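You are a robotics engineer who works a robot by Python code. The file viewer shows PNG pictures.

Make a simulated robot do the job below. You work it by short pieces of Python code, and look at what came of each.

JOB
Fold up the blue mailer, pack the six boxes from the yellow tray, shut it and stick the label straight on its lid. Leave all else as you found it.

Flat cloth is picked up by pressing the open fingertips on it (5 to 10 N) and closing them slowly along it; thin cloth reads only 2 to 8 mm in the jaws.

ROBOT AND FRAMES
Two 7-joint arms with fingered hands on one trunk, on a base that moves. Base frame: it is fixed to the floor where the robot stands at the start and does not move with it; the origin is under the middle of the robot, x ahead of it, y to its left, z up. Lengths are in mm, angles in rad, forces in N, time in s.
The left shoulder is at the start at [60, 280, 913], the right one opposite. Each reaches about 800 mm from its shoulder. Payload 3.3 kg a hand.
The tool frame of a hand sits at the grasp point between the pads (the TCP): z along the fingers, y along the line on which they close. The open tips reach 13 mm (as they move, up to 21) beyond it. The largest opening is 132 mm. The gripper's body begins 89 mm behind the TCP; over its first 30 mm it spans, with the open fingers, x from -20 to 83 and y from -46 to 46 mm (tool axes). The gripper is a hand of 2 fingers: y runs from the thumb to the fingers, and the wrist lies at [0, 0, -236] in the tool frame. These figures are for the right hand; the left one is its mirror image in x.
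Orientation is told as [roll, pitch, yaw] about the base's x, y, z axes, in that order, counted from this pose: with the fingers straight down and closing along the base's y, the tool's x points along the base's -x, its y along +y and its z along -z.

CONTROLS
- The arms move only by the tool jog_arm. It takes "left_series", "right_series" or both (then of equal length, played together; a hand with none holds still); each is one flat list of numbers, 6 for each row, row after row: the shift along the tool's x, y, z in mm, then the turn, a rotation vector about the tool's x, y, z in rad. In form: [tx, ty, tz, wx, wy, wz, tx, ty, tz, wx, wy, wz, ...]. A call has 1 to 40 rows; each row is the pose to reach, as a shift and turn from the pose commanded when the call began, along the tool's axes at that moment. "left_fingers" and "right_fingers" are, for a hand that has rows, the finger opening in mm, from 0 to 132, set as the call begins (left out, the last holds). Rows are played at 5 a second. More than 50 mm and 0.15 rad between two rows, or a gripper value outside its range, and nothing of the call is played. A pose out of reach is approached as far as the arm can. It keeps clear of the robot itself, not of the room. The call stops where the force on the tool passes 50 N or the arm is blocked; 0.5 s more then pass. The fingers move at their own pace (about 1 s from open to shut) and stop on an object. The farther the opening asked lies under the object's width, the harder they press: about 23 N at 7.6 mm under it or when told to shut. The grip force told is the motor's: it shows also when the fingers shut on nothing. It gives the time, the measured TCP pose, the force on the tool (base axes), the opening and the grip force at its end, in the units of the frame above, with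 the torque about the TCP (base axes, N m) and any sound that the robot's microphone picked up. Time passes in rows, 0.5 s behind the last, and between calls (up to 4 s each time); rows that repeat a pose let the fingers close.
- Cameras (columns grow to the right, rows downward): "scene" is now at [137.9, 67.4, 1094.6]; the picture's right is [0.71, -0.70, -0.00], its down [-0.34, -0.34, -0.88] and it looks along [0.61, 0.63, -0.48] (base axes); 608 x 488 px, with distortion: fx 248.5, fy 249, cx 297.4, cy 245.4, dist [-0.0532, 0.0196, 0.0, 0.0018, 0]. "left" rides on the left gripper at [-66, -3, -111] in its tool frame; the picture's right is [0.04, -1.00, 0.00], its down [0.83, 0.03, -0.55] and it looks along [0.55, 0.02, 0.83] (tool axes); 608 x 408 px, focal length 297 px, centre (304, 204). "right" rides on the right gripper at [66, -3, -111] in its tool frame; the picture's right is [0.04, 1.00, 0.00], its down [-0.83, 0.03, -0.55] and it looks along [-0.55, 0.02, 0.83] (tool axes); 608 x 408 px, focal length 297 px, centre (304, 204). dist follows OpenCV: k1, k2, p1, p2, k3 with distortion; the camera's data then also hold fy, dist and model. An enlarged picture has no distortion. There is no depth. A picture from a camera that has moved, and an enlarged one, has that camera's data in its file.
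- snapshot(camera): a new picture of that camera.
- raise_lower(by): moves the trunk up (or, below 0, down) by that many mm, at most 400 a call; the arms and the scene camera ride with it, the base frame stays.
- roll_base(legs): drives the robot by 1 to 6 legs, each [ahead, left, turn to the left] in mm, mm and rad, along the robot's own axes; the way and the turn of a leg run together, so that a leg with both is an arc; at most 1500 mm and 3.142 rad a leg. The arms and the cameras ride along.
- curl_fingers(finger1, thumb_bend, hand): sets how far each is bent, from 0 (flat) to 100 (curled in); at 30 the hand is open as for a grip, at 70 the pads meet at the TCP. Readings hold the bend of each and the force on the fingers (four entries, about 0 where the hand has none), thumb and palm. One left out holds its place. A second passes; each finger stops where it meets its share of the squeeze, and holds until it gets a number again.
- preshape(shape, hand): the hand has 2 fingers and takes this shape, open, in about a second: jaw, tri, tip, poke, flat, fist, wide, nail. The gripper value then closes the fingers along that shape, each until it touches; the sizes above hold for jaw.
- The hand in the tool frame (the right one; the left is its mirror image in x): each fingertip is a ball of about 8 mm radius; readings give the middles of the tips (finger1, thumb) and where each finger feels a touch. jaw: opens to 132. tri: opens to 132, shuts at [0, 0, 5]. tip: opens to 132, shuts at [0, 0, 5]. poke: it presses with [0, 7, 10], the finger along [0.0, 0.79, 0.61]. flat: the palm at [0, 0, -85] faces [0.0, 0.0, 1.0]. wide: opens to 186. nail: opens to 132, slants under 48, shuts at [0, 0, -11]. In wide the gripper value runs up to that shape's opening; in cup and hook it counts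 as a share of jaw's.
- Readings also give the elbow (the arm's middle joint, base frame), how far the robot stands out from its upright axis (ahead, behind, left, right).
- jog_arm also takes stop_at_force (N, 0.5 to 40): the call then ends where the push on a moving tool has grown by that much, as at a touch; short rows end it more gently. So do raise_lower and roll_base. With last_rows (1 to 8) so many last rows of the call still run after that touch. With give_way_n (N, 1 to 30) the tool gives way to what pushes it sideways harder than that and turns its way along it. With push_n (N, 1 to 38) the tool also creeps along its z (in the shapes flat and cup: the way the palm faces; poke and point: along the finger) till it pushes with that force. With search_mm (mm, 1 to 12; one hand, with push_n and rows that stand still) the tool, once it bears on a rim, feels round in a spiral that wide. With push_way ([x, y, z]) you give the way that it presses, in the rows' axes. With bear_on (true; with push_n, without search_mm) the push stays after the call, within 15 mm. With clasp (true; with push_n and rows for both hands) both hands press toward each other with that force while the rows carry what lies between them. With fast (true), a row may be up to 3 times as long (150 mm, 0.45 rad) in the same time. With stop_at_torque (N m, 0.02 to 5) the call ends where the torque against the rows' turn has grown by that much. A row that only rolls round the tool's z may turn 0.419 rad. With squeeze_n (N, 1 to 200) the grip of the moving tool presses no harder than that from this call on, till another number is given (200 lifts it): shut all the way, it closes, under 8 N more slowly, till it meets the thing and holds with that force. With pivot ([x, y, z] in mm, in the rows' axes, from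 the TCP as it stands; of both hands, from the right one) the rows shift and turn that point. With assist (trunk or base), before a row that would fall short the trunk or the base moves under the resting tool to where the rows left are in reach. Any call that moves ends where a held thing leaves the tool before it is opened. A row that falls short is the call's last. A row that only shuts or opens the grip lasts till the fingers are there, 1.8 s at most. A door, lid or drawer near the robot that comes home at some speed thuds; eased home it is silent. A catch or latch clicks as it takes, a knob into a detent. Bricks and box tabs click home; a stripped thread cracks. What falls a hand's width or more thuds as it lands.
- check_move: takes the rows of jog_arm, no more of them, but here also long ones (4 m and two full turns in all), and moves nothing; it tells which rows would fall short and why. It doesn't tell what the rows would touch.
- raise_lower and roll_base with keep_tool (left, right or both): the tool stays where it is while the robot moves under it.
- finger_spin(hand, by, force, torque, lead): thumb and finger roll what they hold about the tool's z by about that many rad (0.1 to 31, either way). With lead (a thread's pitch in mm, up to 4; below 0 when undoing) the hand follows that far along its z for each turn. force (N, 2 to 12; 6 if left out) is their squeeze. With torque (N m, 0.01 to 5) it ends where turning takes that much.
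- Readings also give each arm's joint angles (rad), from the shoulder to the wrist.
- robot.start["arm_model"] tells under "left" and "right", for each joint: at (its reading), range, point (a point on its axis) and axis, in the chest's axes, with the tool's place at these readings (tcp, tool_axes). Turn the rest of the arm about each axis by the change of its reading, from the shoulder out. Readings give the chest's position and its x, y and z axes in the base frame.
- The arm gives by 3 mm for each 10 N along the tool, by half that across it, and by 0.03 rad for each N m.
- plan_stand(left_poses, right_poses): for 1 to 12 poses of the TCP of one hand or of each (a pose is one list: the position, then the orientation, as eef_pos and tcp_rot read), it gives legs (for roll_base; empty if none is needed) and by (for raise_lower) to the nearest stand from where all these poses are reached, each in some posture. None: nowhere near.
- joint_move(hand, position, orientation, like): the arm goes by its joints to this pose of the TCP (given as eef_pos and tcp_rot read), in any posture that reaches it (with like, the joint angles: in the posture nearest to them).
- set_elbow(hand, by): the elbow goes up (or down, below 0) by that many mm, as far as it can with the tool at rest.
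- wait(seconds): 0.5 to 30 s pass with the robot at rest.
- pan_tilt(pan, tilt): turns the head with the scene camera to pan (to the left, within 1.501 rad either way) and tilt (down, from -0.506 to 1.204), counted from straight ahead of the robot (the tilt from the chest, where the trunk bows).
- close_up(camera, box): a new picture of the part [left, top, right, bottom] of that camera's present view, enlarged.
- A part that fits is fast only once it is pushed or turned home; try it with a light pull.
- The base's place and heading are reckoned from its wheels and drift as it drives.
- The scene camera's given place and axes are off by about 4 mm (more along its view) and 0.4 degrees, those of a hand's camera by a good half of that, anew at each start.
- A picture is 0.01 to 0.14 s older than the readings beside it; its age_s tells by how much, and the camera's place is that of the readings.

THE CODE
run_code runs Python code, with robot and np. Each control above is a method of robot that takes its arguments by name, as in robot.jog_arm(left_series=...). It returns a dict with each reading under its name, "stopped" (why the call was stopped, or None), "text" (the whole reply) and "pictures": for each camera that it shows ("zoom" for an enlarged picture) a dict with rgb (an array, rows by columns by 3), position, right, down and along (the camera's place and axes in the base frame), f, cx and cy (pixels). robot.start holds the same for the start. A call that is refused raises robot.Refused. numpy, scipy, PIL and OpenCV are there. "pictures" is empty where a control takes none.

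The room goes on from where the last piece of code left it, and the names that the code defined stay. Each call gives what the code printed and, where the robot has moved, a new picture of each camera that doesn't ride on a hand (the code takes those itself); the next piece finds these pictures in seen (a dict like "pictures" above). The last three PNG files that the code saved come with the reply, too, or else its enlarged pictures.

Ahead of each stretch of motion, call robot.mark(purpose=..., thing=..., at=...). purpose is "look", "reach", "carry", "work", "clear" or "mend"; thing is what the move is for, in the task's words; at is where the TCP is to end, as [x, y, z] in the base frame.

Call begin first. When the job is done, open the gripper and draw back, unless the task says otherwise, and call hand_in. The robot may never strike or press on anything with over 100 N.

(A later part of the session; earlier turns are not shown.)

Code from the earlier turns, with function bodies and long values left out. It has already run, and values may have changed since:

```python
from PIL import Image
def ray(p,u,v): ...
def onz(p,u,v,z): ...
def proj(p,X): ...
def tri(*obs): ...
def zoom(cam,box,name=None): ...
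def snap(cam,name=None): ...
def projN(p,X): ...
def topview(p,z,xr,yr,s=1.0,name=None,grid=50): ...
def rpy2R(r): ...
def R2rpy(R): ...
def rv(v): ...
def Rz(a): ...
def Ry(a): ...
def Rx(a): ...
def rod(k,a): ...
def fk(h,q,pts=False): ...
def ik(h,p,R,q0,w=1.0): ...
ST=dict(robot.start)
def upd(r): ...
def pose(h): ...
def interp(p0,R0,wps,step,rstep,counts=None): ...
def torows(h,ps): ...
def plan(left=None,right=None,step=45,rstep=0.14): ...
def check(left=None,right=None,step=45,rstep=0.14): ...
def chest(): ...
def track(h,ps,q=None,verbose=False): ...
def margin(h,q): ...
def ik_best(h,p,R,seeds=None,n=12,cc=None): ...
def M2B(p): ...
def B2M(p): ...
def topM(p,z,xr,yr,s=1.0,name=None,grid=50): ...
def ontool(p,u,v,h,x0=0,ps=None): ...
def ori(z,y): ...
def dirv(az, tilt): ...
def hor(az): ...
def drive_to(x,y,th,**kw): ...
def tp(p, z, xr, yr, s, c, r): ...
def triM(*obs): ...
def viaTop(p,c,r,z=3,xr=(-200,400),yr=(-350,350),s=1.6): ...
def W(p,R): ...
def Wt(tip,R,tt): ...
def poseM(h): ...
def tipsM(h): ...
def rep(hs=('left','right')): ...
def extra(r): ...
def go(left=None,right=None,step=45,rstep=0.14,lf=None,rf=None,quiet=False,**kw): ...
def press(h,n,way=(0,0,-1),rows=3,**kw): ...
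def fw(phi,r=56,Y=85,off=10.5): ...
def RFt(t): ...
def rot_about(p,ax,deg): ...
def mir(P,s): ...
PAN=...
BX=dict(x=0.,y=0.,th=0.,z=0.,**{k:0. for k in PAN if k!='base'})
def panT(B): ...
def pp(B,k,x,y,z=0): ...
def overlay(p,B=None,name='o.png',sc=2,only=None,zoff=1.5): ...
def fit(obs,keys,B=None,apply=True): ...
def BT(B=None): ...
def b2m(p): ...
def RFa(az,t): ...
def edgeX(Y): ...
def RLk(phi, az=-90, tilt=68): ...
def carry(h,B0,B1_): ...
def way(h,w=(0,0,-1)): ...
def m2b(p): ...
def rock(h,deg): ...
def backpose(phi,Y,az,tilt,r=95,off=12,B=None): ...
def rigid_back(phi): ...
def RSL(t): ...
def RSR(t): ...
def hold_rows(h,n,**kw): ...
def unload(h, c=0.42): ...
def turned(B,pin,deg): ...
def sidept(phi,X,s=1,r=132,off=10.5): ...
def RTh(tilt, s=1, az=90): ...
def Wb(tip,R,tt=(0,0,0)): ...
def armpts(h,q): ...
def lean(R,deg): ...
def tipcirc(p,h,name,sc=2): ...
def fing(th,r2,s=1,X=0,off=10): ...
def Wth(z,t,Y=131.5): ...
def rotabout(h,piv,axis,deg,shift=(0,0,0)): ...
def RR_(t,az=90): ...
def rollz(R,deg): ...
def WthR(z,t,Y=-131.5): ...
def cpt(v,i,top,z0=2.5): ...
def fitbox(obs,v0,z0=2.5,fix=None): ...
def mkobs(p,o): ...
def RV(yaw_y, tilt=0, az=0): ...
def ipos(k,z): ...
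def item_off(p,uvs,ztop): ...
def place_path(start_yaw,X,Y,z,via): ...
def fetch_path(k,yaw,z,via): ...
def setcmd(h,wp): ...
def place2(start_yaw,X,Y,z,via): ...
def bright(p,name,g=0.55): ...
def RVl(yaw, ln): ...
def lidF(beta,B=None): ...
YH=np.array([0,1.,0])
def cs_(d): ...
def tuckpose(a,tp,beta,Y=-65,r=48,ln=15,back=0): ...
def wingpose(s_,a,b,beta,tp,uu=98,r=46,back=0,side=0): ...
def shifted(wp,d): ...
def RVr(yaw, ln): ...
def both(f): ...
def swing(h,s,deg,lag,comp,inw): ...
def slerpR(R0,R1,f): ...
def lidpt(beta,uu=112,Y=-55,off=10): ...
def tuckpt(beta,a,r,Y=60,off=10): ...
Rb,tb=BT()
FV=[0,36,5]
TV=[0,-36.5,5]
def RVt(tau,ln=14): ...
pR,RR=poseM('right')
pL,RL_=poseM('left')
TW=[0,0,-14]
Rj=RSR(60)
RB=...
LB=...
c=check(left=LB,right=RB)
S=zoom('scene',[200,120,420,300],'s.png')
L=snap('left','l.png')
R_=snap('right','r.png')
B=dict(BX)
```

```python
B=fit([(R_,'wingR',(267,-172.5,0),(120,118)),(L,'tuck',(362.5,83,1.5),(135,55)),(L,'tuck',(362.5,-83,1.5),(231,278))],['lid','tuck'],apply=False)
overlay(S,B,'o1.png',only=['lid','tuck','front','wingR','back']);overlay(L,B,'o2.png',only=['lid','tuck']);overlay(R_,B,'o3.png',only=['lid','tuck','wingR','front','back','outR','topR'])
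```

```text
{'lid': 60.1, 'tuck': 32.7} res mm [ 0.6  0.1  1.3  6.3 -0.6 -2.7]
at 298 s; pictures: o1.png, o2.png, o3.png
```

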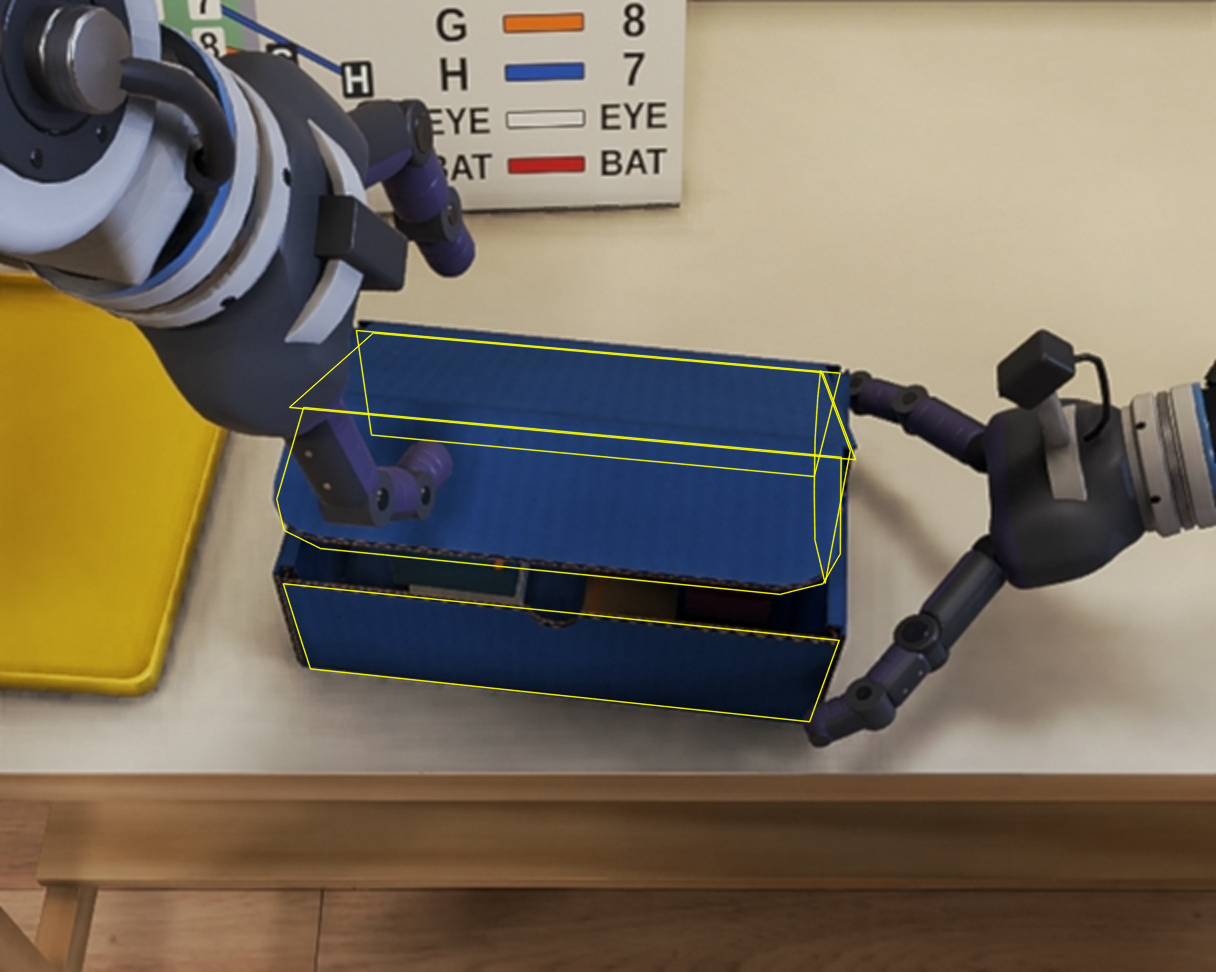

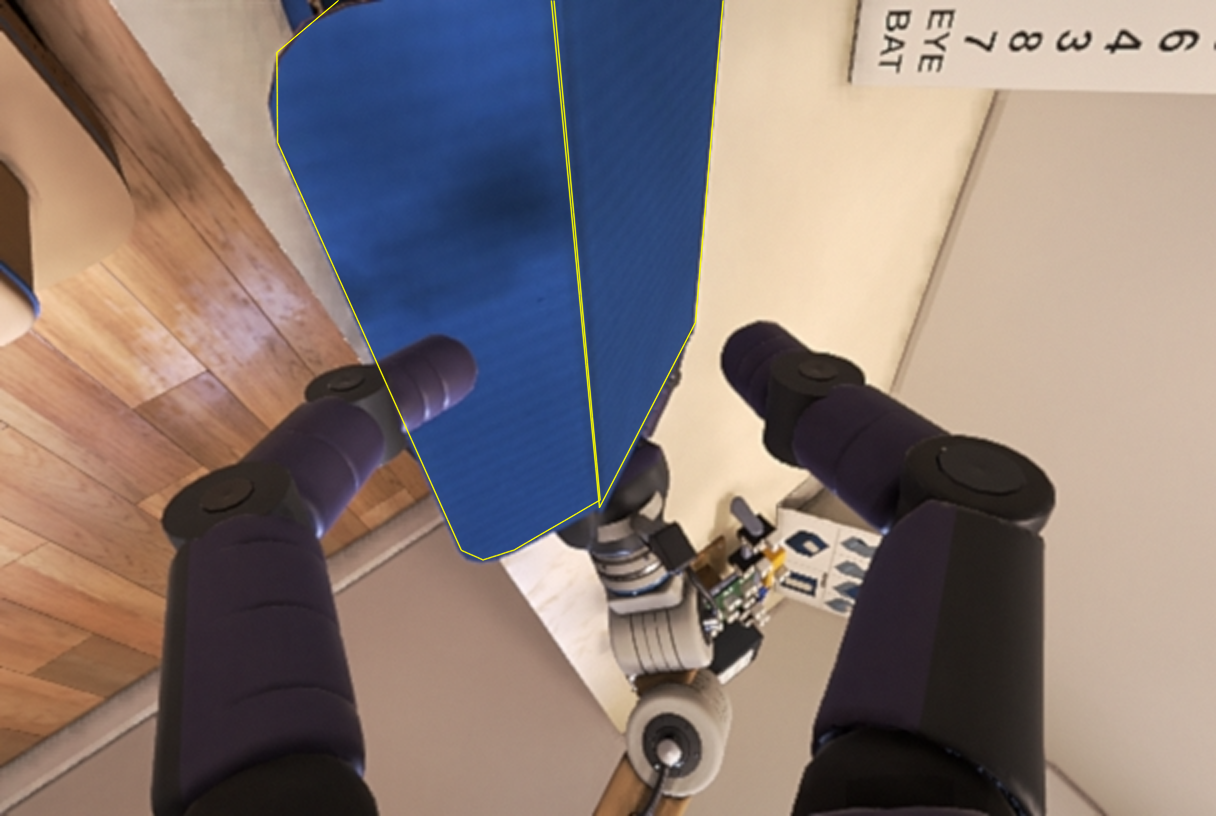

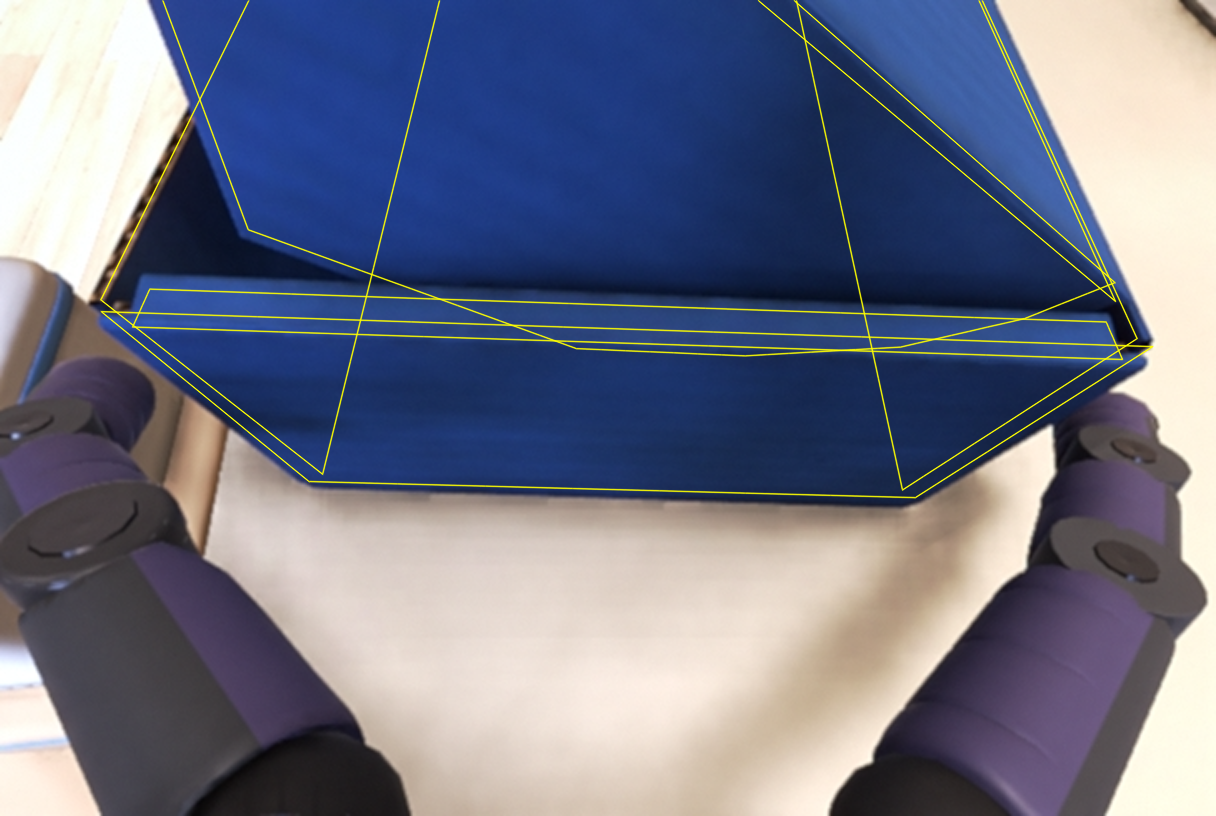

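```python
BX.update(lid=60.1,tuck=32.7)
p,R=poseM('right')
robot.mark(purpose='reach',thing='blue mailer, right end (hold)',at=M2B(p+Rb@np.array([0,2,1.])).tolist())
r=go(right=[W(p+Rb@np.array([1,2,1.]),R)]*3,rf=135,squeeze_n=10)
print([m2b(t).round(1) for t in tipsM('right')]); print(r['text'])
R_=snap('right','r.png');S=zoom('scene',[200,120,420,300],'s.png')
```

```text
| left_mean force: [0.16, -0.05, 0.39]
   | right_mean force: [-0.11, -1.26, 0.5]
   | right_touch: [[0.2, 81.0, -15.2], [1.3, -79.2, -13.0]]
   | right joints allow a turn about the tool's z of: [1.396, -6.109]
t 299.3 stopped: None
right M [ -4.  147.3  37. ] z [ 0.08  0.86 -0.5 ] y [ 1.  -0.1 -0. ] F [ 1.  -0.3  0.9] w 162.5 g 7.6 tips [array([ 85.3, 134.7,  39. ]), array([-91.6, 152.8,  39.4])] ff [5.2, 0.1, 0.0, 0.1, 5.0, 0.0] q [ 1.1   0.65 -1.39  1.19 -0.68  0.56  2.25]
[array([  89. , -108.6,   39. ]), array([ -88.8, -107. ,   39.4])]
time_s: 299.3
left_eef_pos: [416.7, 732.8, 1029.7]
left_tcp_rot: [-0.613, 0.201, 1.591]
left_force: [-0.3, -0.2, -0.4]
left_mean force: [0.16, -0.05, 0.39]
left_moment: [0.01, -0.03, -0.02]
left_gripper_width: 54.7
left_grip_force: 0.0
left_shape: wide
left_bend: [53.0, 54.0]
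left_finger forces: [0.0, 0.0, 0.1, 0.1, 0.1, 0.0]
left_fingertips: [[-0.1, 35.8, 6.0], [-0.6, -36.4, 5.4]]
left_joint angles: [2.318, 0.141, -2.082, 2.112, -0.77, -0.206, 0.175]
left_elbow: [181.8, 935.3, 1388.7]
right_eef_pos: [514.6, 599.8, 857.0]
right_tcp_rot: [-0.003, 1.052, -1.416]
right_force: [1.0, 0.0, 0.9]
right_mean force: [-0.11, -1.26, 0.5]
right_moment: [0.0, 0.03, -0.04]
right_gripper_width: 162.5
right_grip_force: 7.6
right_shape: wide
right_bend: [15.0, 11.0]
right_finger forces: [5.2, 0.1, 0.0, 0.1, 5.0, 0.0]
right_fingertips: [[-0.1, 90.1, -4.5], [0.5, -87.7, -3.7]]
right_touch: [[0.2, 81.0, -15.2], [1.3, -79.2, -13.0]]
right_joint angles: [1.096, 0.646, -1.393, 1.192, -0.681, 0.559, 2.251]
right_elbow: [382.1, 235.0, 1089.2]
right joints allow a turn about the tool's z of: [1.396, -6.109]
trunk travel left (down, up): [-487.0, 274.0]
robot x, y, heading: [18.7, 582.8, 0.286]
stands out: [579.0, 283.0, 367.0, 502.0]
chest position: [30.3, 582.0, 1205.2]
chest axes: [[0.9593, 0.2811, -0.0266], [-0.2812, 0.9597, 0.0011], [0.0259, 0.0064, 0.9996]]
head pan, tilt: [0.002, 1.0]
at 299 s; pictures: scene, r.png, s.png
```

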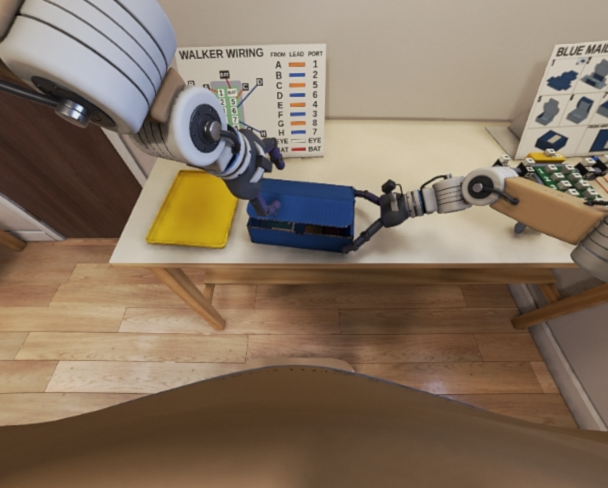

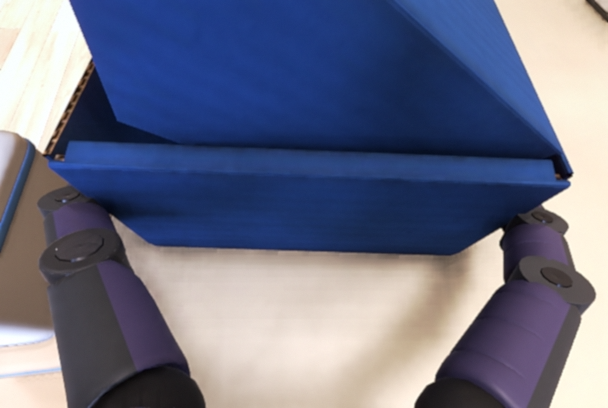

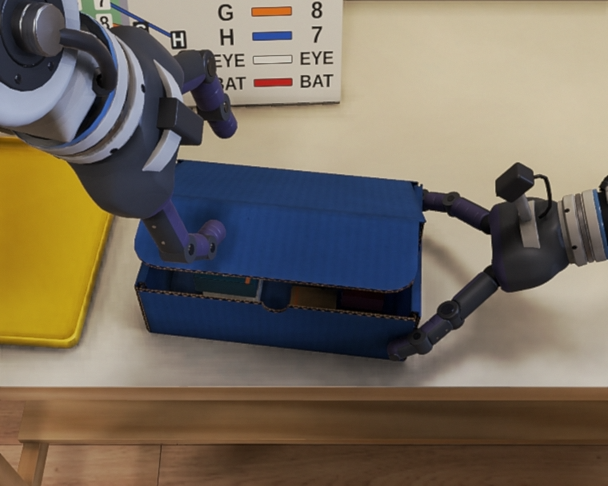

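```python
Rb,tb=BT()
Yt=36
R34=RVt(34)
def tp(b,a,r,off=10): return tuckpt(b,a,r,Yt,off)
path=[tp(31.6,24,59),tp(32,34,59),tp(33,46,57),tp(34,58,55.5),tp(34.5,70,54),tp(35,82,52.5)]
print(np.round(path,1))
Lw=[Wb(p,R34,FV) for p in path]
full=Lw+[Wb(tp(35,96,51),R34,FV),Wb(tp(35,110,50),R34,FV)]
c=check(left=full)
if 'short' not in c['text']:
    robot.mark(purpose='work',thing='tuck flap of the mailer lid',at=Lw[-1][0].tolist())
    r=go(left=Lw,step=14)
    print([m2b(t).round(1) for t in tipsM('left')],r.get('left_touch'));rep(('right',))
    L=snap('left','l.png');R_=snap('right','r.png');S=zoom('scene',[200,120,420,300],'s.png')
```

```text
[[-104.6   36.   168.3]
 [-106.2   36.   159.4]
 [-103.3   36.   150.6]
 [ -98.8   36.   142.4]
 [ -93.1   36.   133.7]
 [ -85.7   36.   126.4]]
check 8 rows: every row is in reach
left fingertips at the last pose, as now bent (base frame): [[428.0, 727.0, 933.0], [486.0, 737.0, 974.0]]
   | left_touch: [[-5.0, 41.4, 15.1], -]
   | right_touch: [[1.4, 79.6, -15.6], [1.8, -78.0, -12.9]]
   | left joints allow a turn about the tool's z of: [3.142, -3.142]
t 301.2 stopped: None
left M [-50.5 295.1 152. ] z [ 0.51 -0.29 -0.81] y [-0.83  0.08 -0.55] F [-4.1 -0.3  1.9] w 58.9 g 0.0 tips [array([-80.7, 297.3, 126.2]), array([-17.4, 291.1, 167.6])] ff [4.3, 0.0, 0.1, 0.0, 0.0, 0.1] q [ 2.14  0.09 -2.15  2.01 -0.72 -0.32  0.09]
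[array([-91.3,  37.9, 126.2]), array([-27.7,  37.6, 167.6])] [[-5.0, 41.4, 15.1], None]
t 301.2 stopped: None
right M [ -4.1 147.2  37.2] z [ 0.09  0.86 -0.49] y [ 0.99 -0.1  -0.  ] F [ 1.6 -2.  -0.2] w 161.8 g 10.7 tips [array([ 83.8, 135.1,  38.4]), array([-90.6, 153.2,  38.4])] ff [9.8, 0.0, 0.0, 0.0, 7.7, 0.1] q [ 1.09  0.65 -1.39  1.2  -0.68  0.56  2.25]
at 301 s; pictures: scene, l.png, r.png, s.png
```

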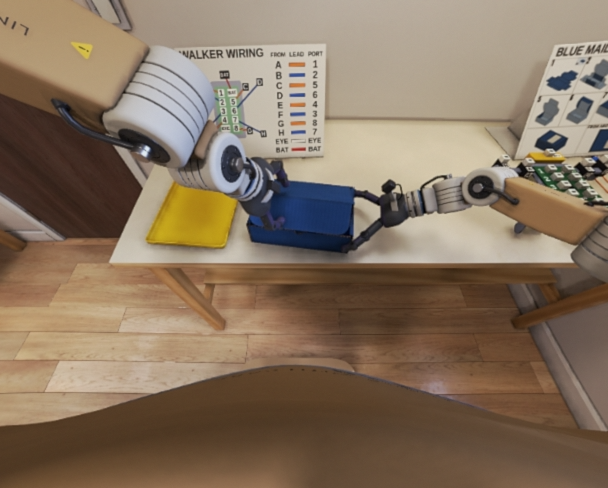

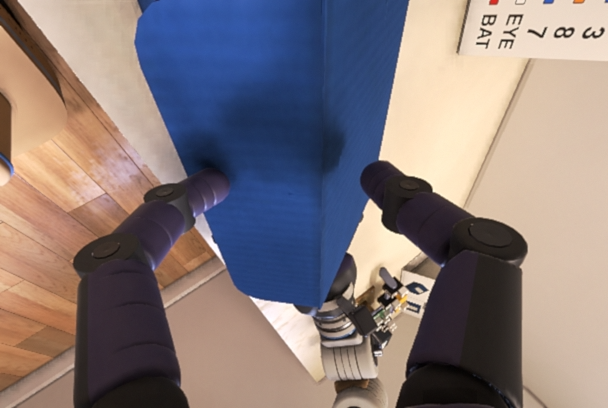

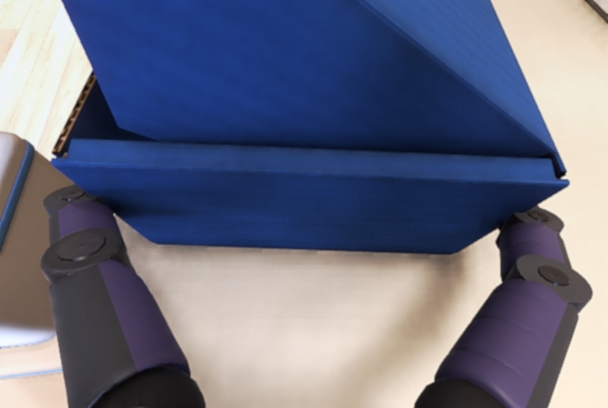

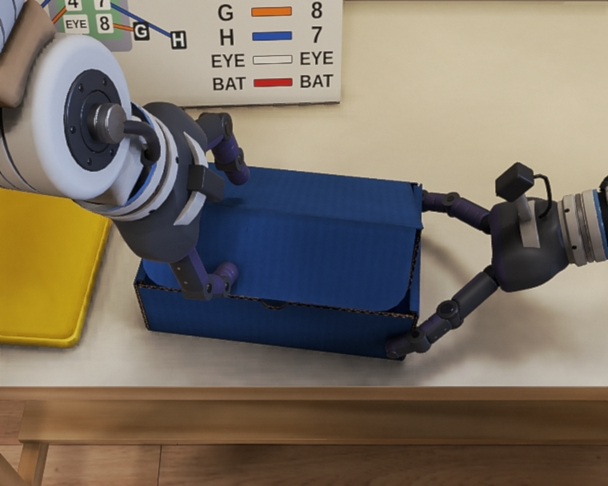

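```python
B=fit([(R_,'wingR',(267,-172.5,0),(119,127)),(L,'tuck',(362.5,83,1.5),(139,58)),(L,'tuck',(362.5,-83,1.5),(236,290)),(L,'lid',(296,-109.4,1.5),(319,306))],['lid','tuck'],apply=False)
overlay(S,B,'o1.png',only=['lid','tuck','front','wingR','back']);overlay(L,B,'o2.png',only=['lid','tuck','front']);overlay(R_,B,'o3.png',only=['lid','tuck','wingR','front','back','outR','topR'])
be=180-B['back']-B['lid'];print(be,tuckpt(be,B['tuck'],66.5,0,0),tuckpt(be,B['tuck'],0,0,0))
```

```text
{'lid': 61.7, 'tuck': 67.5} res mm [ 0.9  2.4  0.7  6.3  0.5 -2.3  1.2 -0.1]
30.04933713619061 [-102.295    0.     106.761] [-49.487   0.    147.179]
at 301 s; pictures: o1.png, o2.png, o3.png
```

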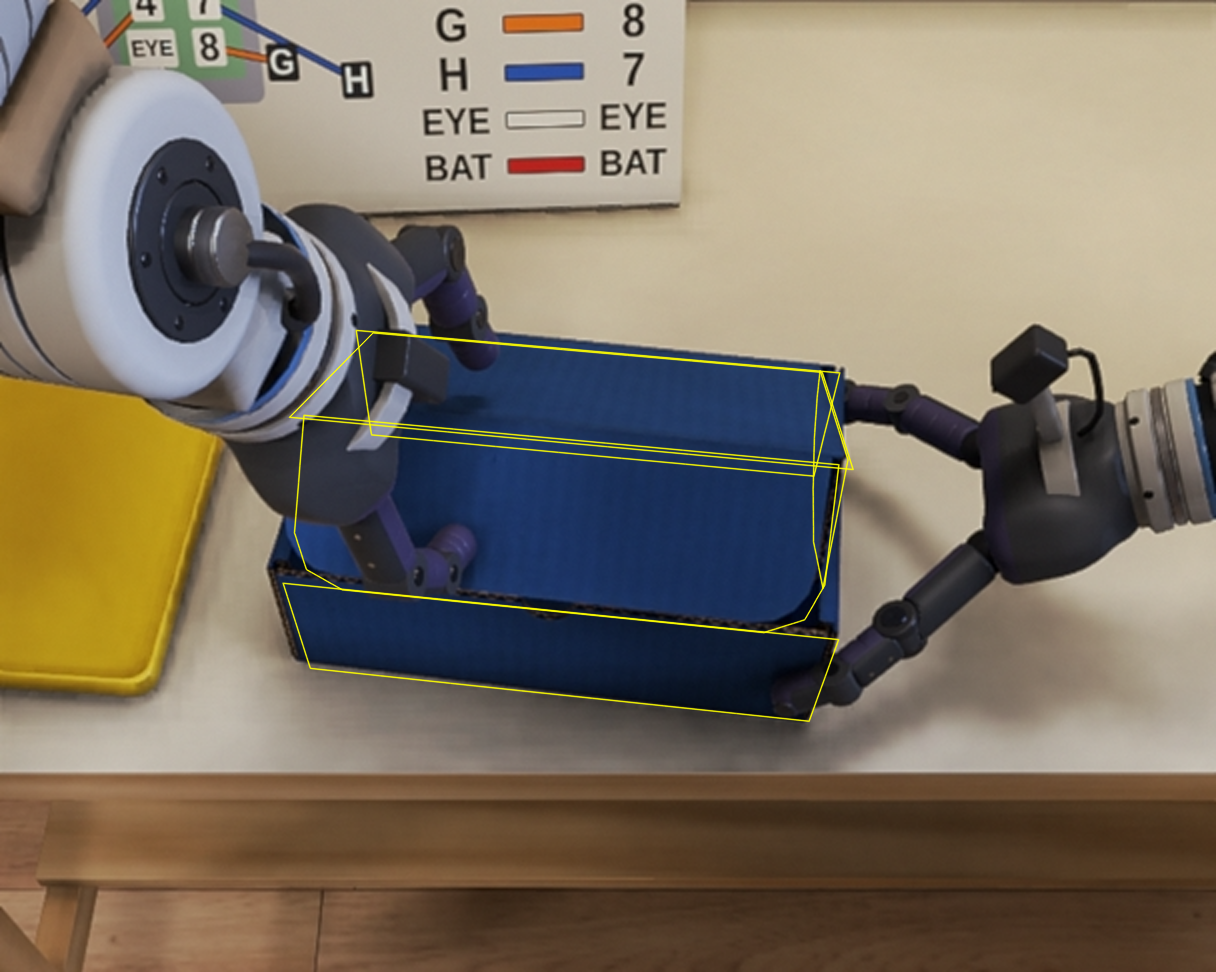

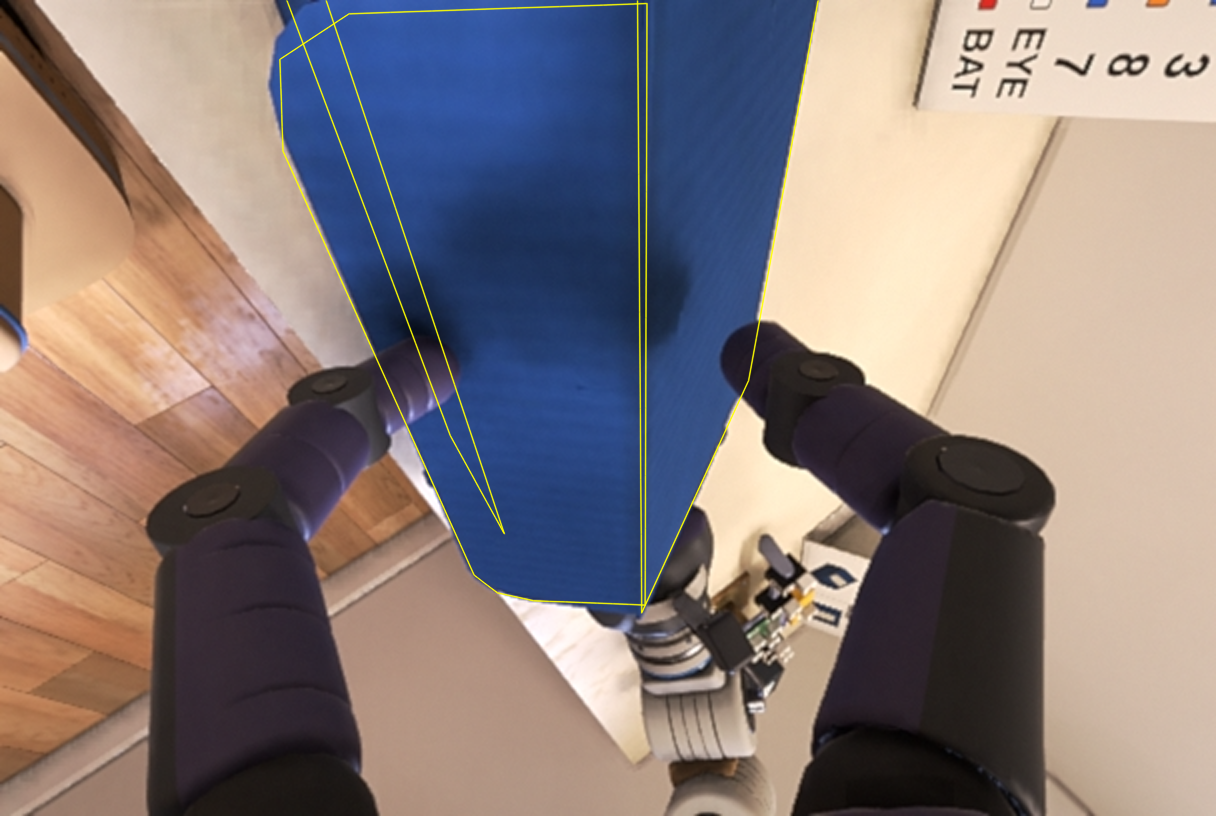

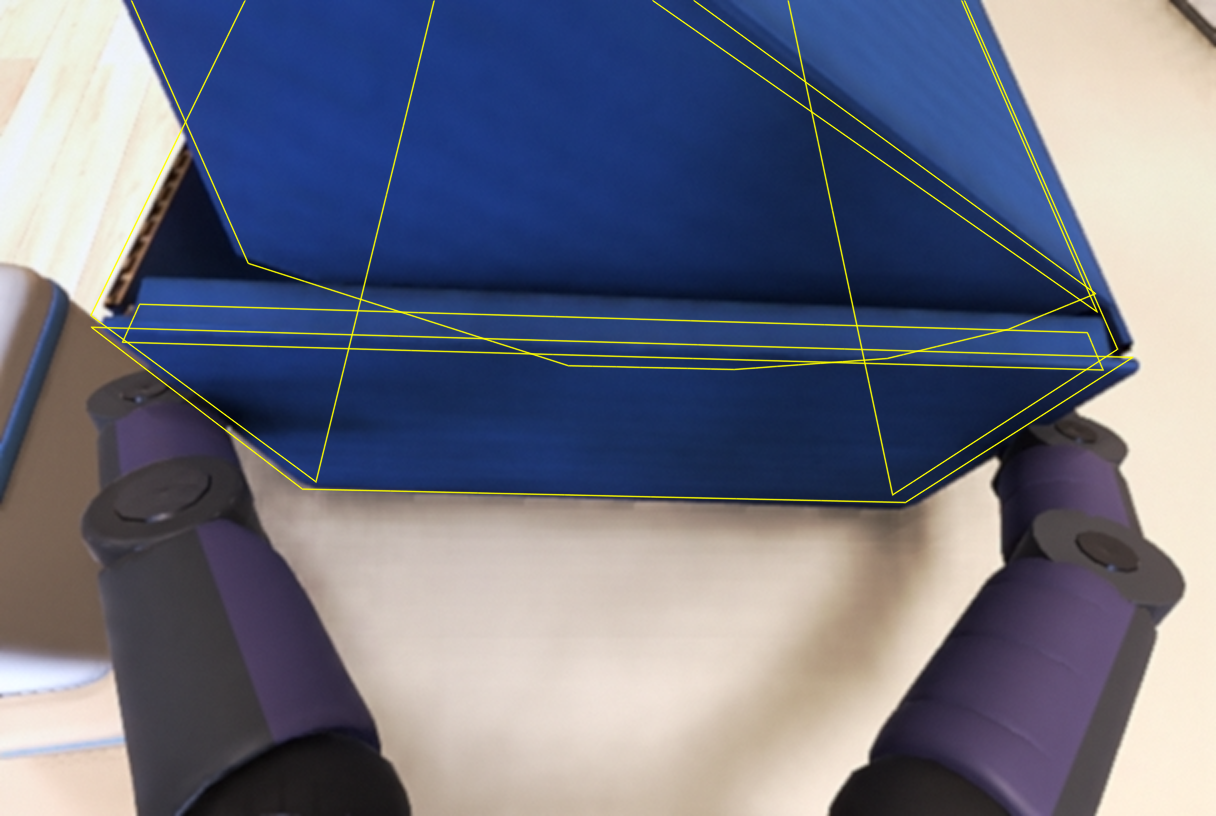

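```python
BX.update(x=8.0,y=253.4,th=-5.6,lid=61.2,tuck=68);Rb,tb=BT()
overlay(R_,BX,'o3.png',only=['lid','tuck','wingR','front','back','outR','topR'])
FA=np.array(ST['left_fingertips'][0]);print(FA,m2b(tipsM('left')[0]))
R34=RVt(34)
path=[tp(32,80,47,9.5),tp(33,94,46,9.5),tp(33.5,108,45,9.5)]
print(np.round(path,1))
Lw=[Wb(p,R34,FA) for p in path]
robot.mark(purpose='work',thing='tuck flap of the mailer lid',at=Lw[-1][0].tolist())
r=go(left=Lw,step=8)
print([m2b(t).round(1) for t in tipsM('left')],r.get('left_touch'));rep(('right',))
L=snap('left','l.png');R_=snap('right','r.png');S=zoom('scene',[200,120,420,300],'s.png')
```

```text
[-0.5 39.5  4.9] [-92.561  35.035 126.2  ]
[[-85.4  36.  122.9]
 [-76.1  36.  118. ]
 [-66.   36.  113.9]]
   | left_touch: [[-4.1, 32.5, 13.4], -]
   | right_touch: [[1.4, 80.0, -16.2], [0.7, -78.3, -13.4]]
   | left joints allow a turn about the tool's z of: [3.142, -3.316]
t 302.7 stopped: None
left M [-23.8 292.2 139.2] z [ 0.52 -0.29 -0.8 ] y [-0.83  0.08 -0.56] F [-3.3  0.4  1.4] w 54.4 g 0.0 tips [array([-49.3, 293.7, 116.2]), array([  9.2, 288.2, 155.1])] ff [4.2, 0.0, 0.0, 0.0, 0.1, 0.0] q [ 2.09  0.08 -2.2   1.9  -0.66 -0.31 -0.01]
[array([-61. ,  34.5, 116.2]), array([ -2.2,  34.8, 155.1])] [[-4.1, 32.5, 13.4], None]
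t 302.7 stopped: None
right M [ -3.7 147.7  36.7] z [ 0.09  0.86 -0.5 ] y [ 0.99 -0.11 -0.  ] F [ 2.8 -0.1  0. ] w 163.7 g 9.9 tips [array([ 82.2, 135.4,  38.8]), array([-89. , 154.4,  37.9])] ff [10.9, 0.1, 0.0, 0.1, 7.2, 0.0] q [ 1.09  0.65 -1.39  1.2  -0.68  0.55  2.26]
at 303 s; pictures: scene, l.png, r.png, s.png
```

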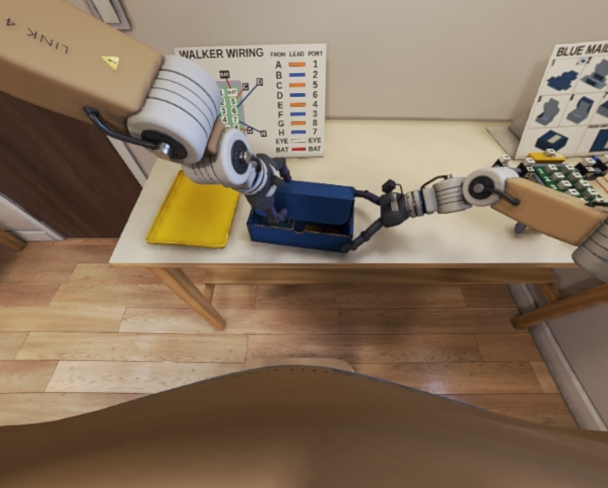

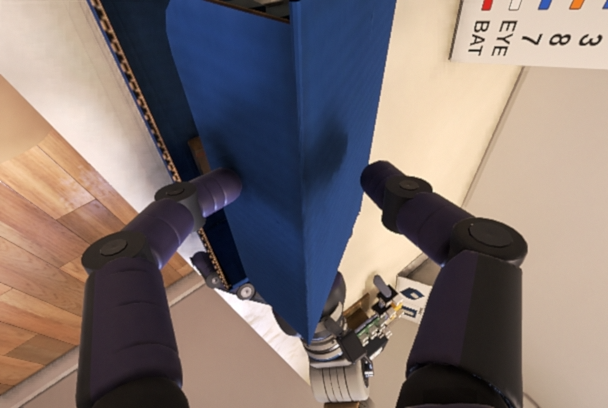

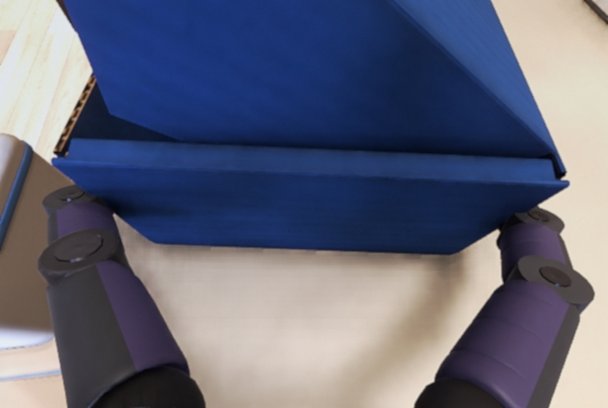

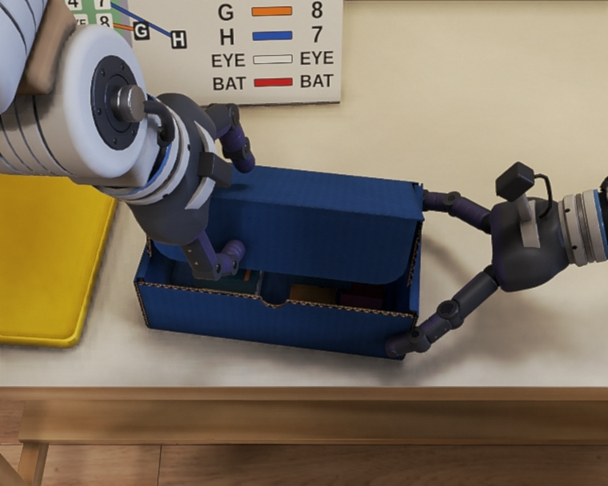

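```python
B=fit([(R_,'wingR',(267,-172.5,0),(108,114)),(L,'lid',(296,-109.4,1.5),(310,343)),(L,'tuck',(362.5,-83,1.5),(247,277)),(S,'tuck',(362.5,-83,0),(385,287))],['lid','tuck'],apply=False)
overlay(S,B,'o1.png',only=['lid','tuck','front','wingR','back']);overlay(L,B,'o2.png',only=['lid','tuck','front']);overlay(R_,B,'o3.png',only=['lid','tuck','wingR','front','back','outR','topR'])
be=180-B['back']-B['lid'];print(be,tuckpt(be,B['tuck'],66.5,0,0),tuckpt(be,B['tuck'],0,0,0))
```

```text
{'lid': 58.0, 'tuck': 105.8} res mm [ 0.5 -1.2  2.  -1.1 -0.2 -0.8 -6.   0.8]
33.69613199339343 [-64.904   0.     91.88 ] [-44.514   0.    155.177]
at 303 s; pictures: o1.png, o2.png, o3.png
```

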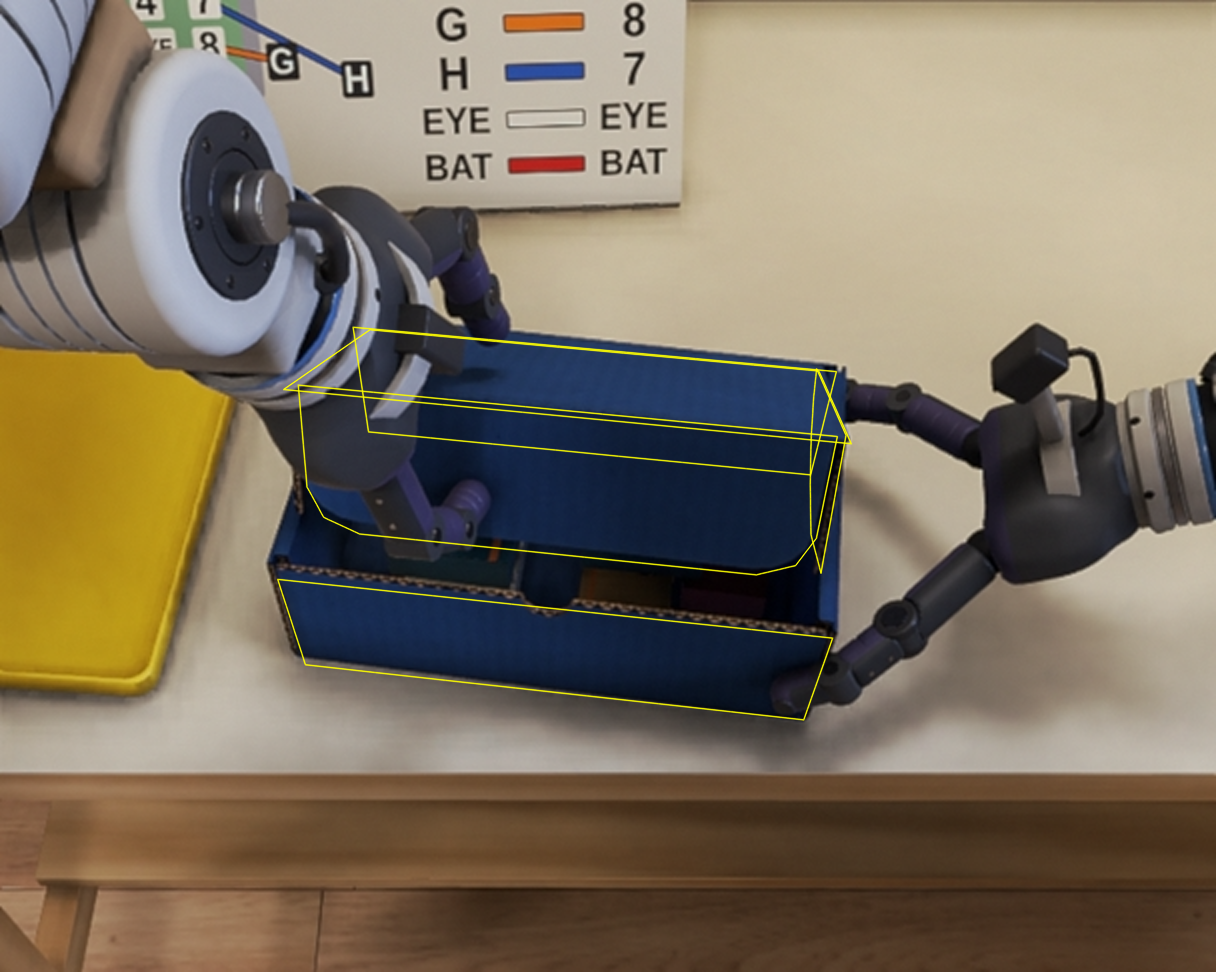

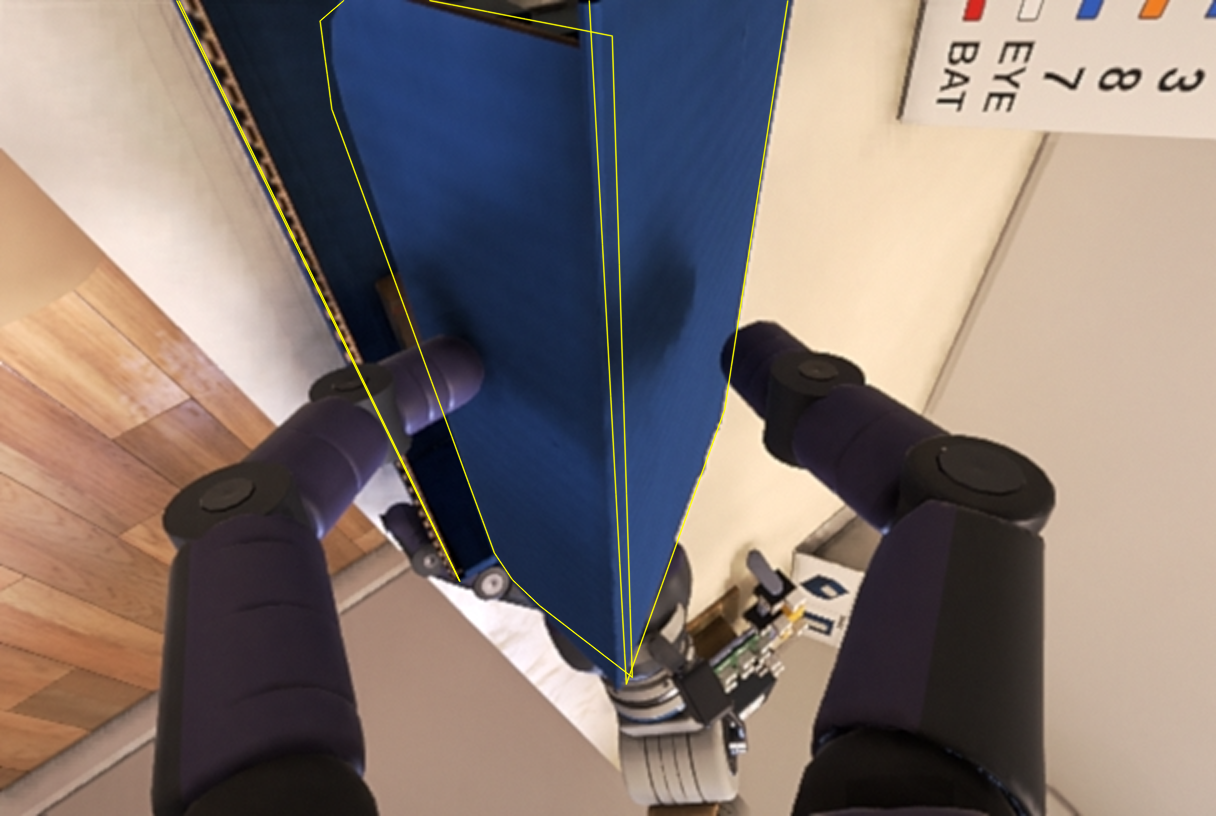

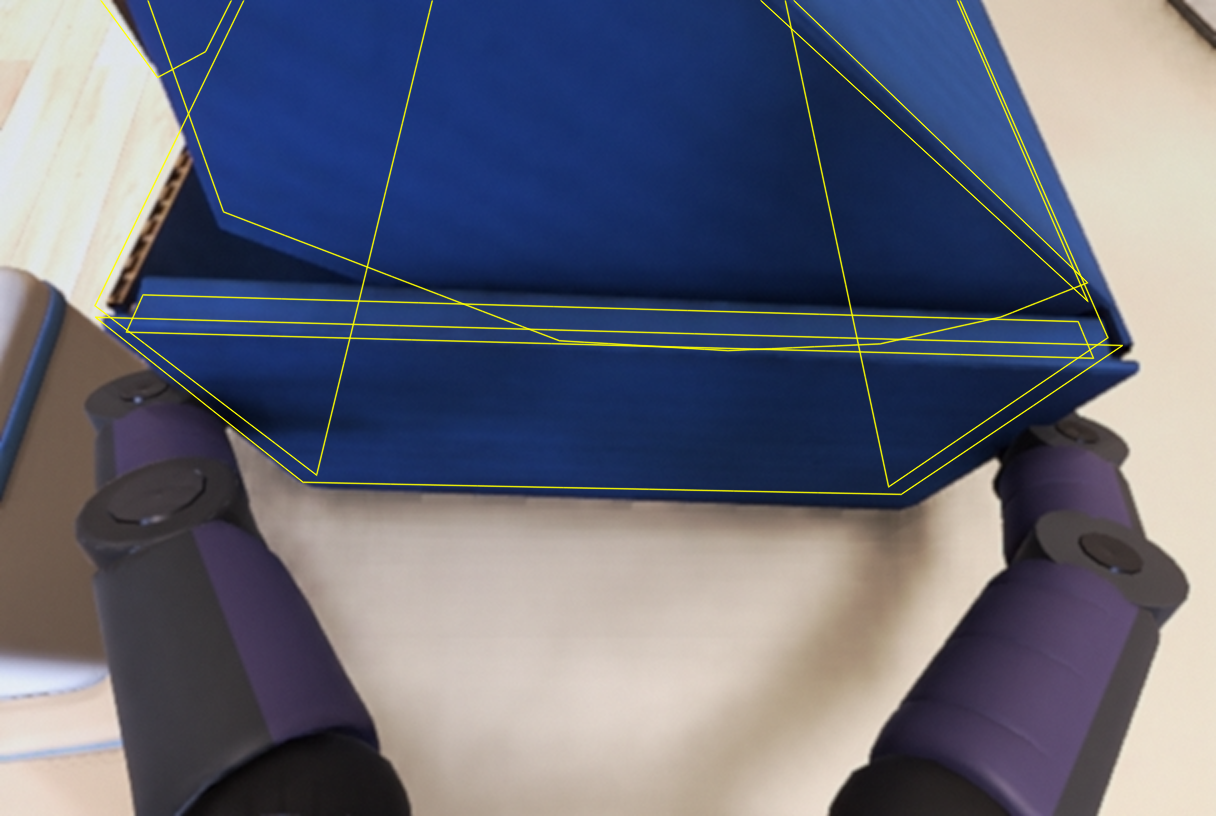

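```python
BX.update(x=9.3,y=252.6,th=-5.6,lid=58.4,tuck=108);Rb,tb=BT()
FA=np.array(ST['left_fingertips'][0]);print(FA,m2b(tipsM('left')[0]))
pl=[((-66,35,106),30),((-69.5,35,97),26),((-72.5,35,88.5),22)]
Lw=[Wb(p,RVt(t),FA) for p,t in pl]
for (p,t) in pl: print(p,t,(np.array(p)+Rb.T@RVt(t)@(np.array(TV)-FA)).round(1))
nxt=[Wb((-10,35,100),RVt(10),TV),Wb((-12,35,82),RVt(-6),TV)]
c=check(left=Lw+nxt)
if 'short' not in c['text']:
    robot.mark(purpose='work',thing='mailer lid: tuck flap in',at=Lw[-1][0].tolist())
    r=go(left=Lw,step=8)
    print([m2b(t).round(1) for t in tipsM('left')],r.get('left_touch'));rep(('right',))
    L=snap('left','l.png');R_=snap('right','r.png');S=zoom('scene',[200,120,420,300],'s.png')
```

```text
[-0.1 34.   4.9] [-62.331  35.185 116.2  ]
(-66, 35, 106) 30 [ -4.9  34.9 141.2]
(-69.5, 35, 97) 26 [ -6.1  34.9 127.8]
(-72.5, 35, 88.5) 22 [ -7.1  34.9 114.8]
check 7 rows: every row is in reach
left fingertips at the last pose, as now bent (base frame): [[416.0, 726.0, 910.0], [484.0, 737.0, 903.0]]
   | left_touch: [[-0.6, 34.0, 9.1], [-1.1, -31.6, 9.1]]
   | right_touch: [[0.4, 80.0, -16.0], [1.3, -78.0, -13.4]]
   | left joints allow a turn about the tool's z of: [3.142, -3.491]
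t 304.5 stopped: None
left M [-30.9 291.7 108.7] z [ 0.35 -0.29 -0.89] y [-0.92  0.09 -0.39] F [-2.3 -0.9  4.2] w 58.5 g 5.0 tips [array([-65.9, 293.4,  89.1]), array([  3.8, 287.7, 118.7])] ff [3.6, 0.0, 0.0, 0.0, 5.7, 0.0] q [ 2.01  0.07 -2.2   1.73 -0.65 -0.06 -0.08]
[array([-78.8,  33.3,  89.1]), array([ -8.9,  34.4, 118.7])] [[-0.6, 34.0, 9.1], [-1.1, -31.6, 9.1]]
t 304.5 stopped: None
right M [ -3.8 147.6  36.7] z [ 0.09  0.86 -0.5 ] y [ 0.99 -0.11 -0.  ] F [ 2.2 -0.8 -0.3] w 163.3 g 10.2 tips [array([ 82.2, 135.3,  38.8]), array([-89. , 154.3,  37.9])] ff [10.8, 0.0, 0.1, 0.1, 7.3, 0.0] q [ 1.09  0.65 -1.39  1.2  -0.68  0.55  2.26]
at 305 s; pictures: scene, l.png, r.png, s.png
```

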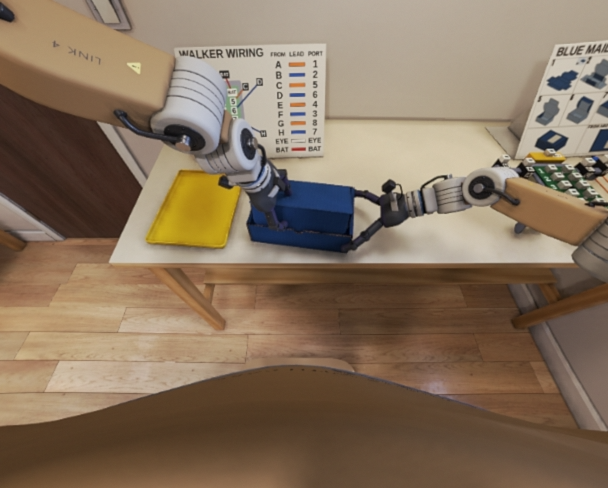

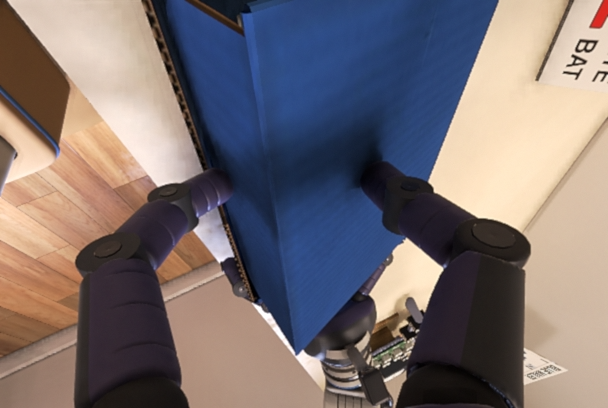

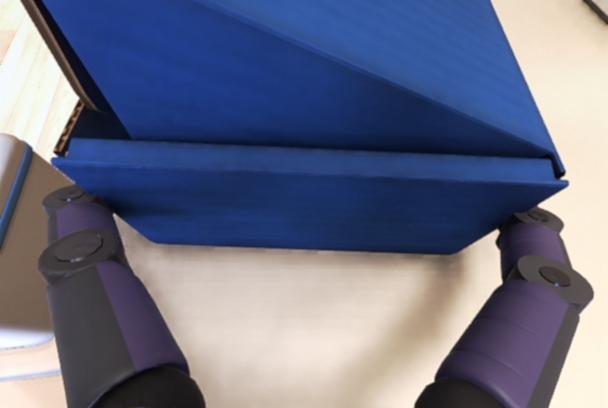

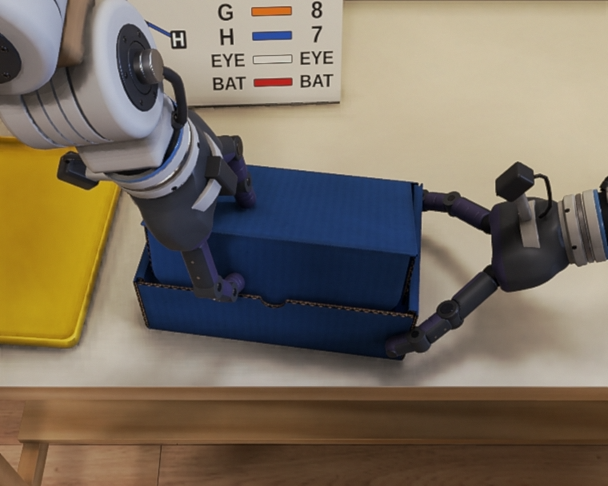

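```python
Z1=zoom('right',[20,40,200,190]);Z2=zoom('scene',[240,205,360,260]);Z3=zoom('left',[120,0,330,330])
for z,n in((Z1,'z1.png'),(Z2,'z2.png'),(Z3,'z3.png')):
    Image.fromarray(np.clip(255*(z['rgb']/255.)**0.6,0,255).astype(np.uint8)).save(n)
```

```text
at 305 s; pictures: z1.png, z2.png, z3.png
```

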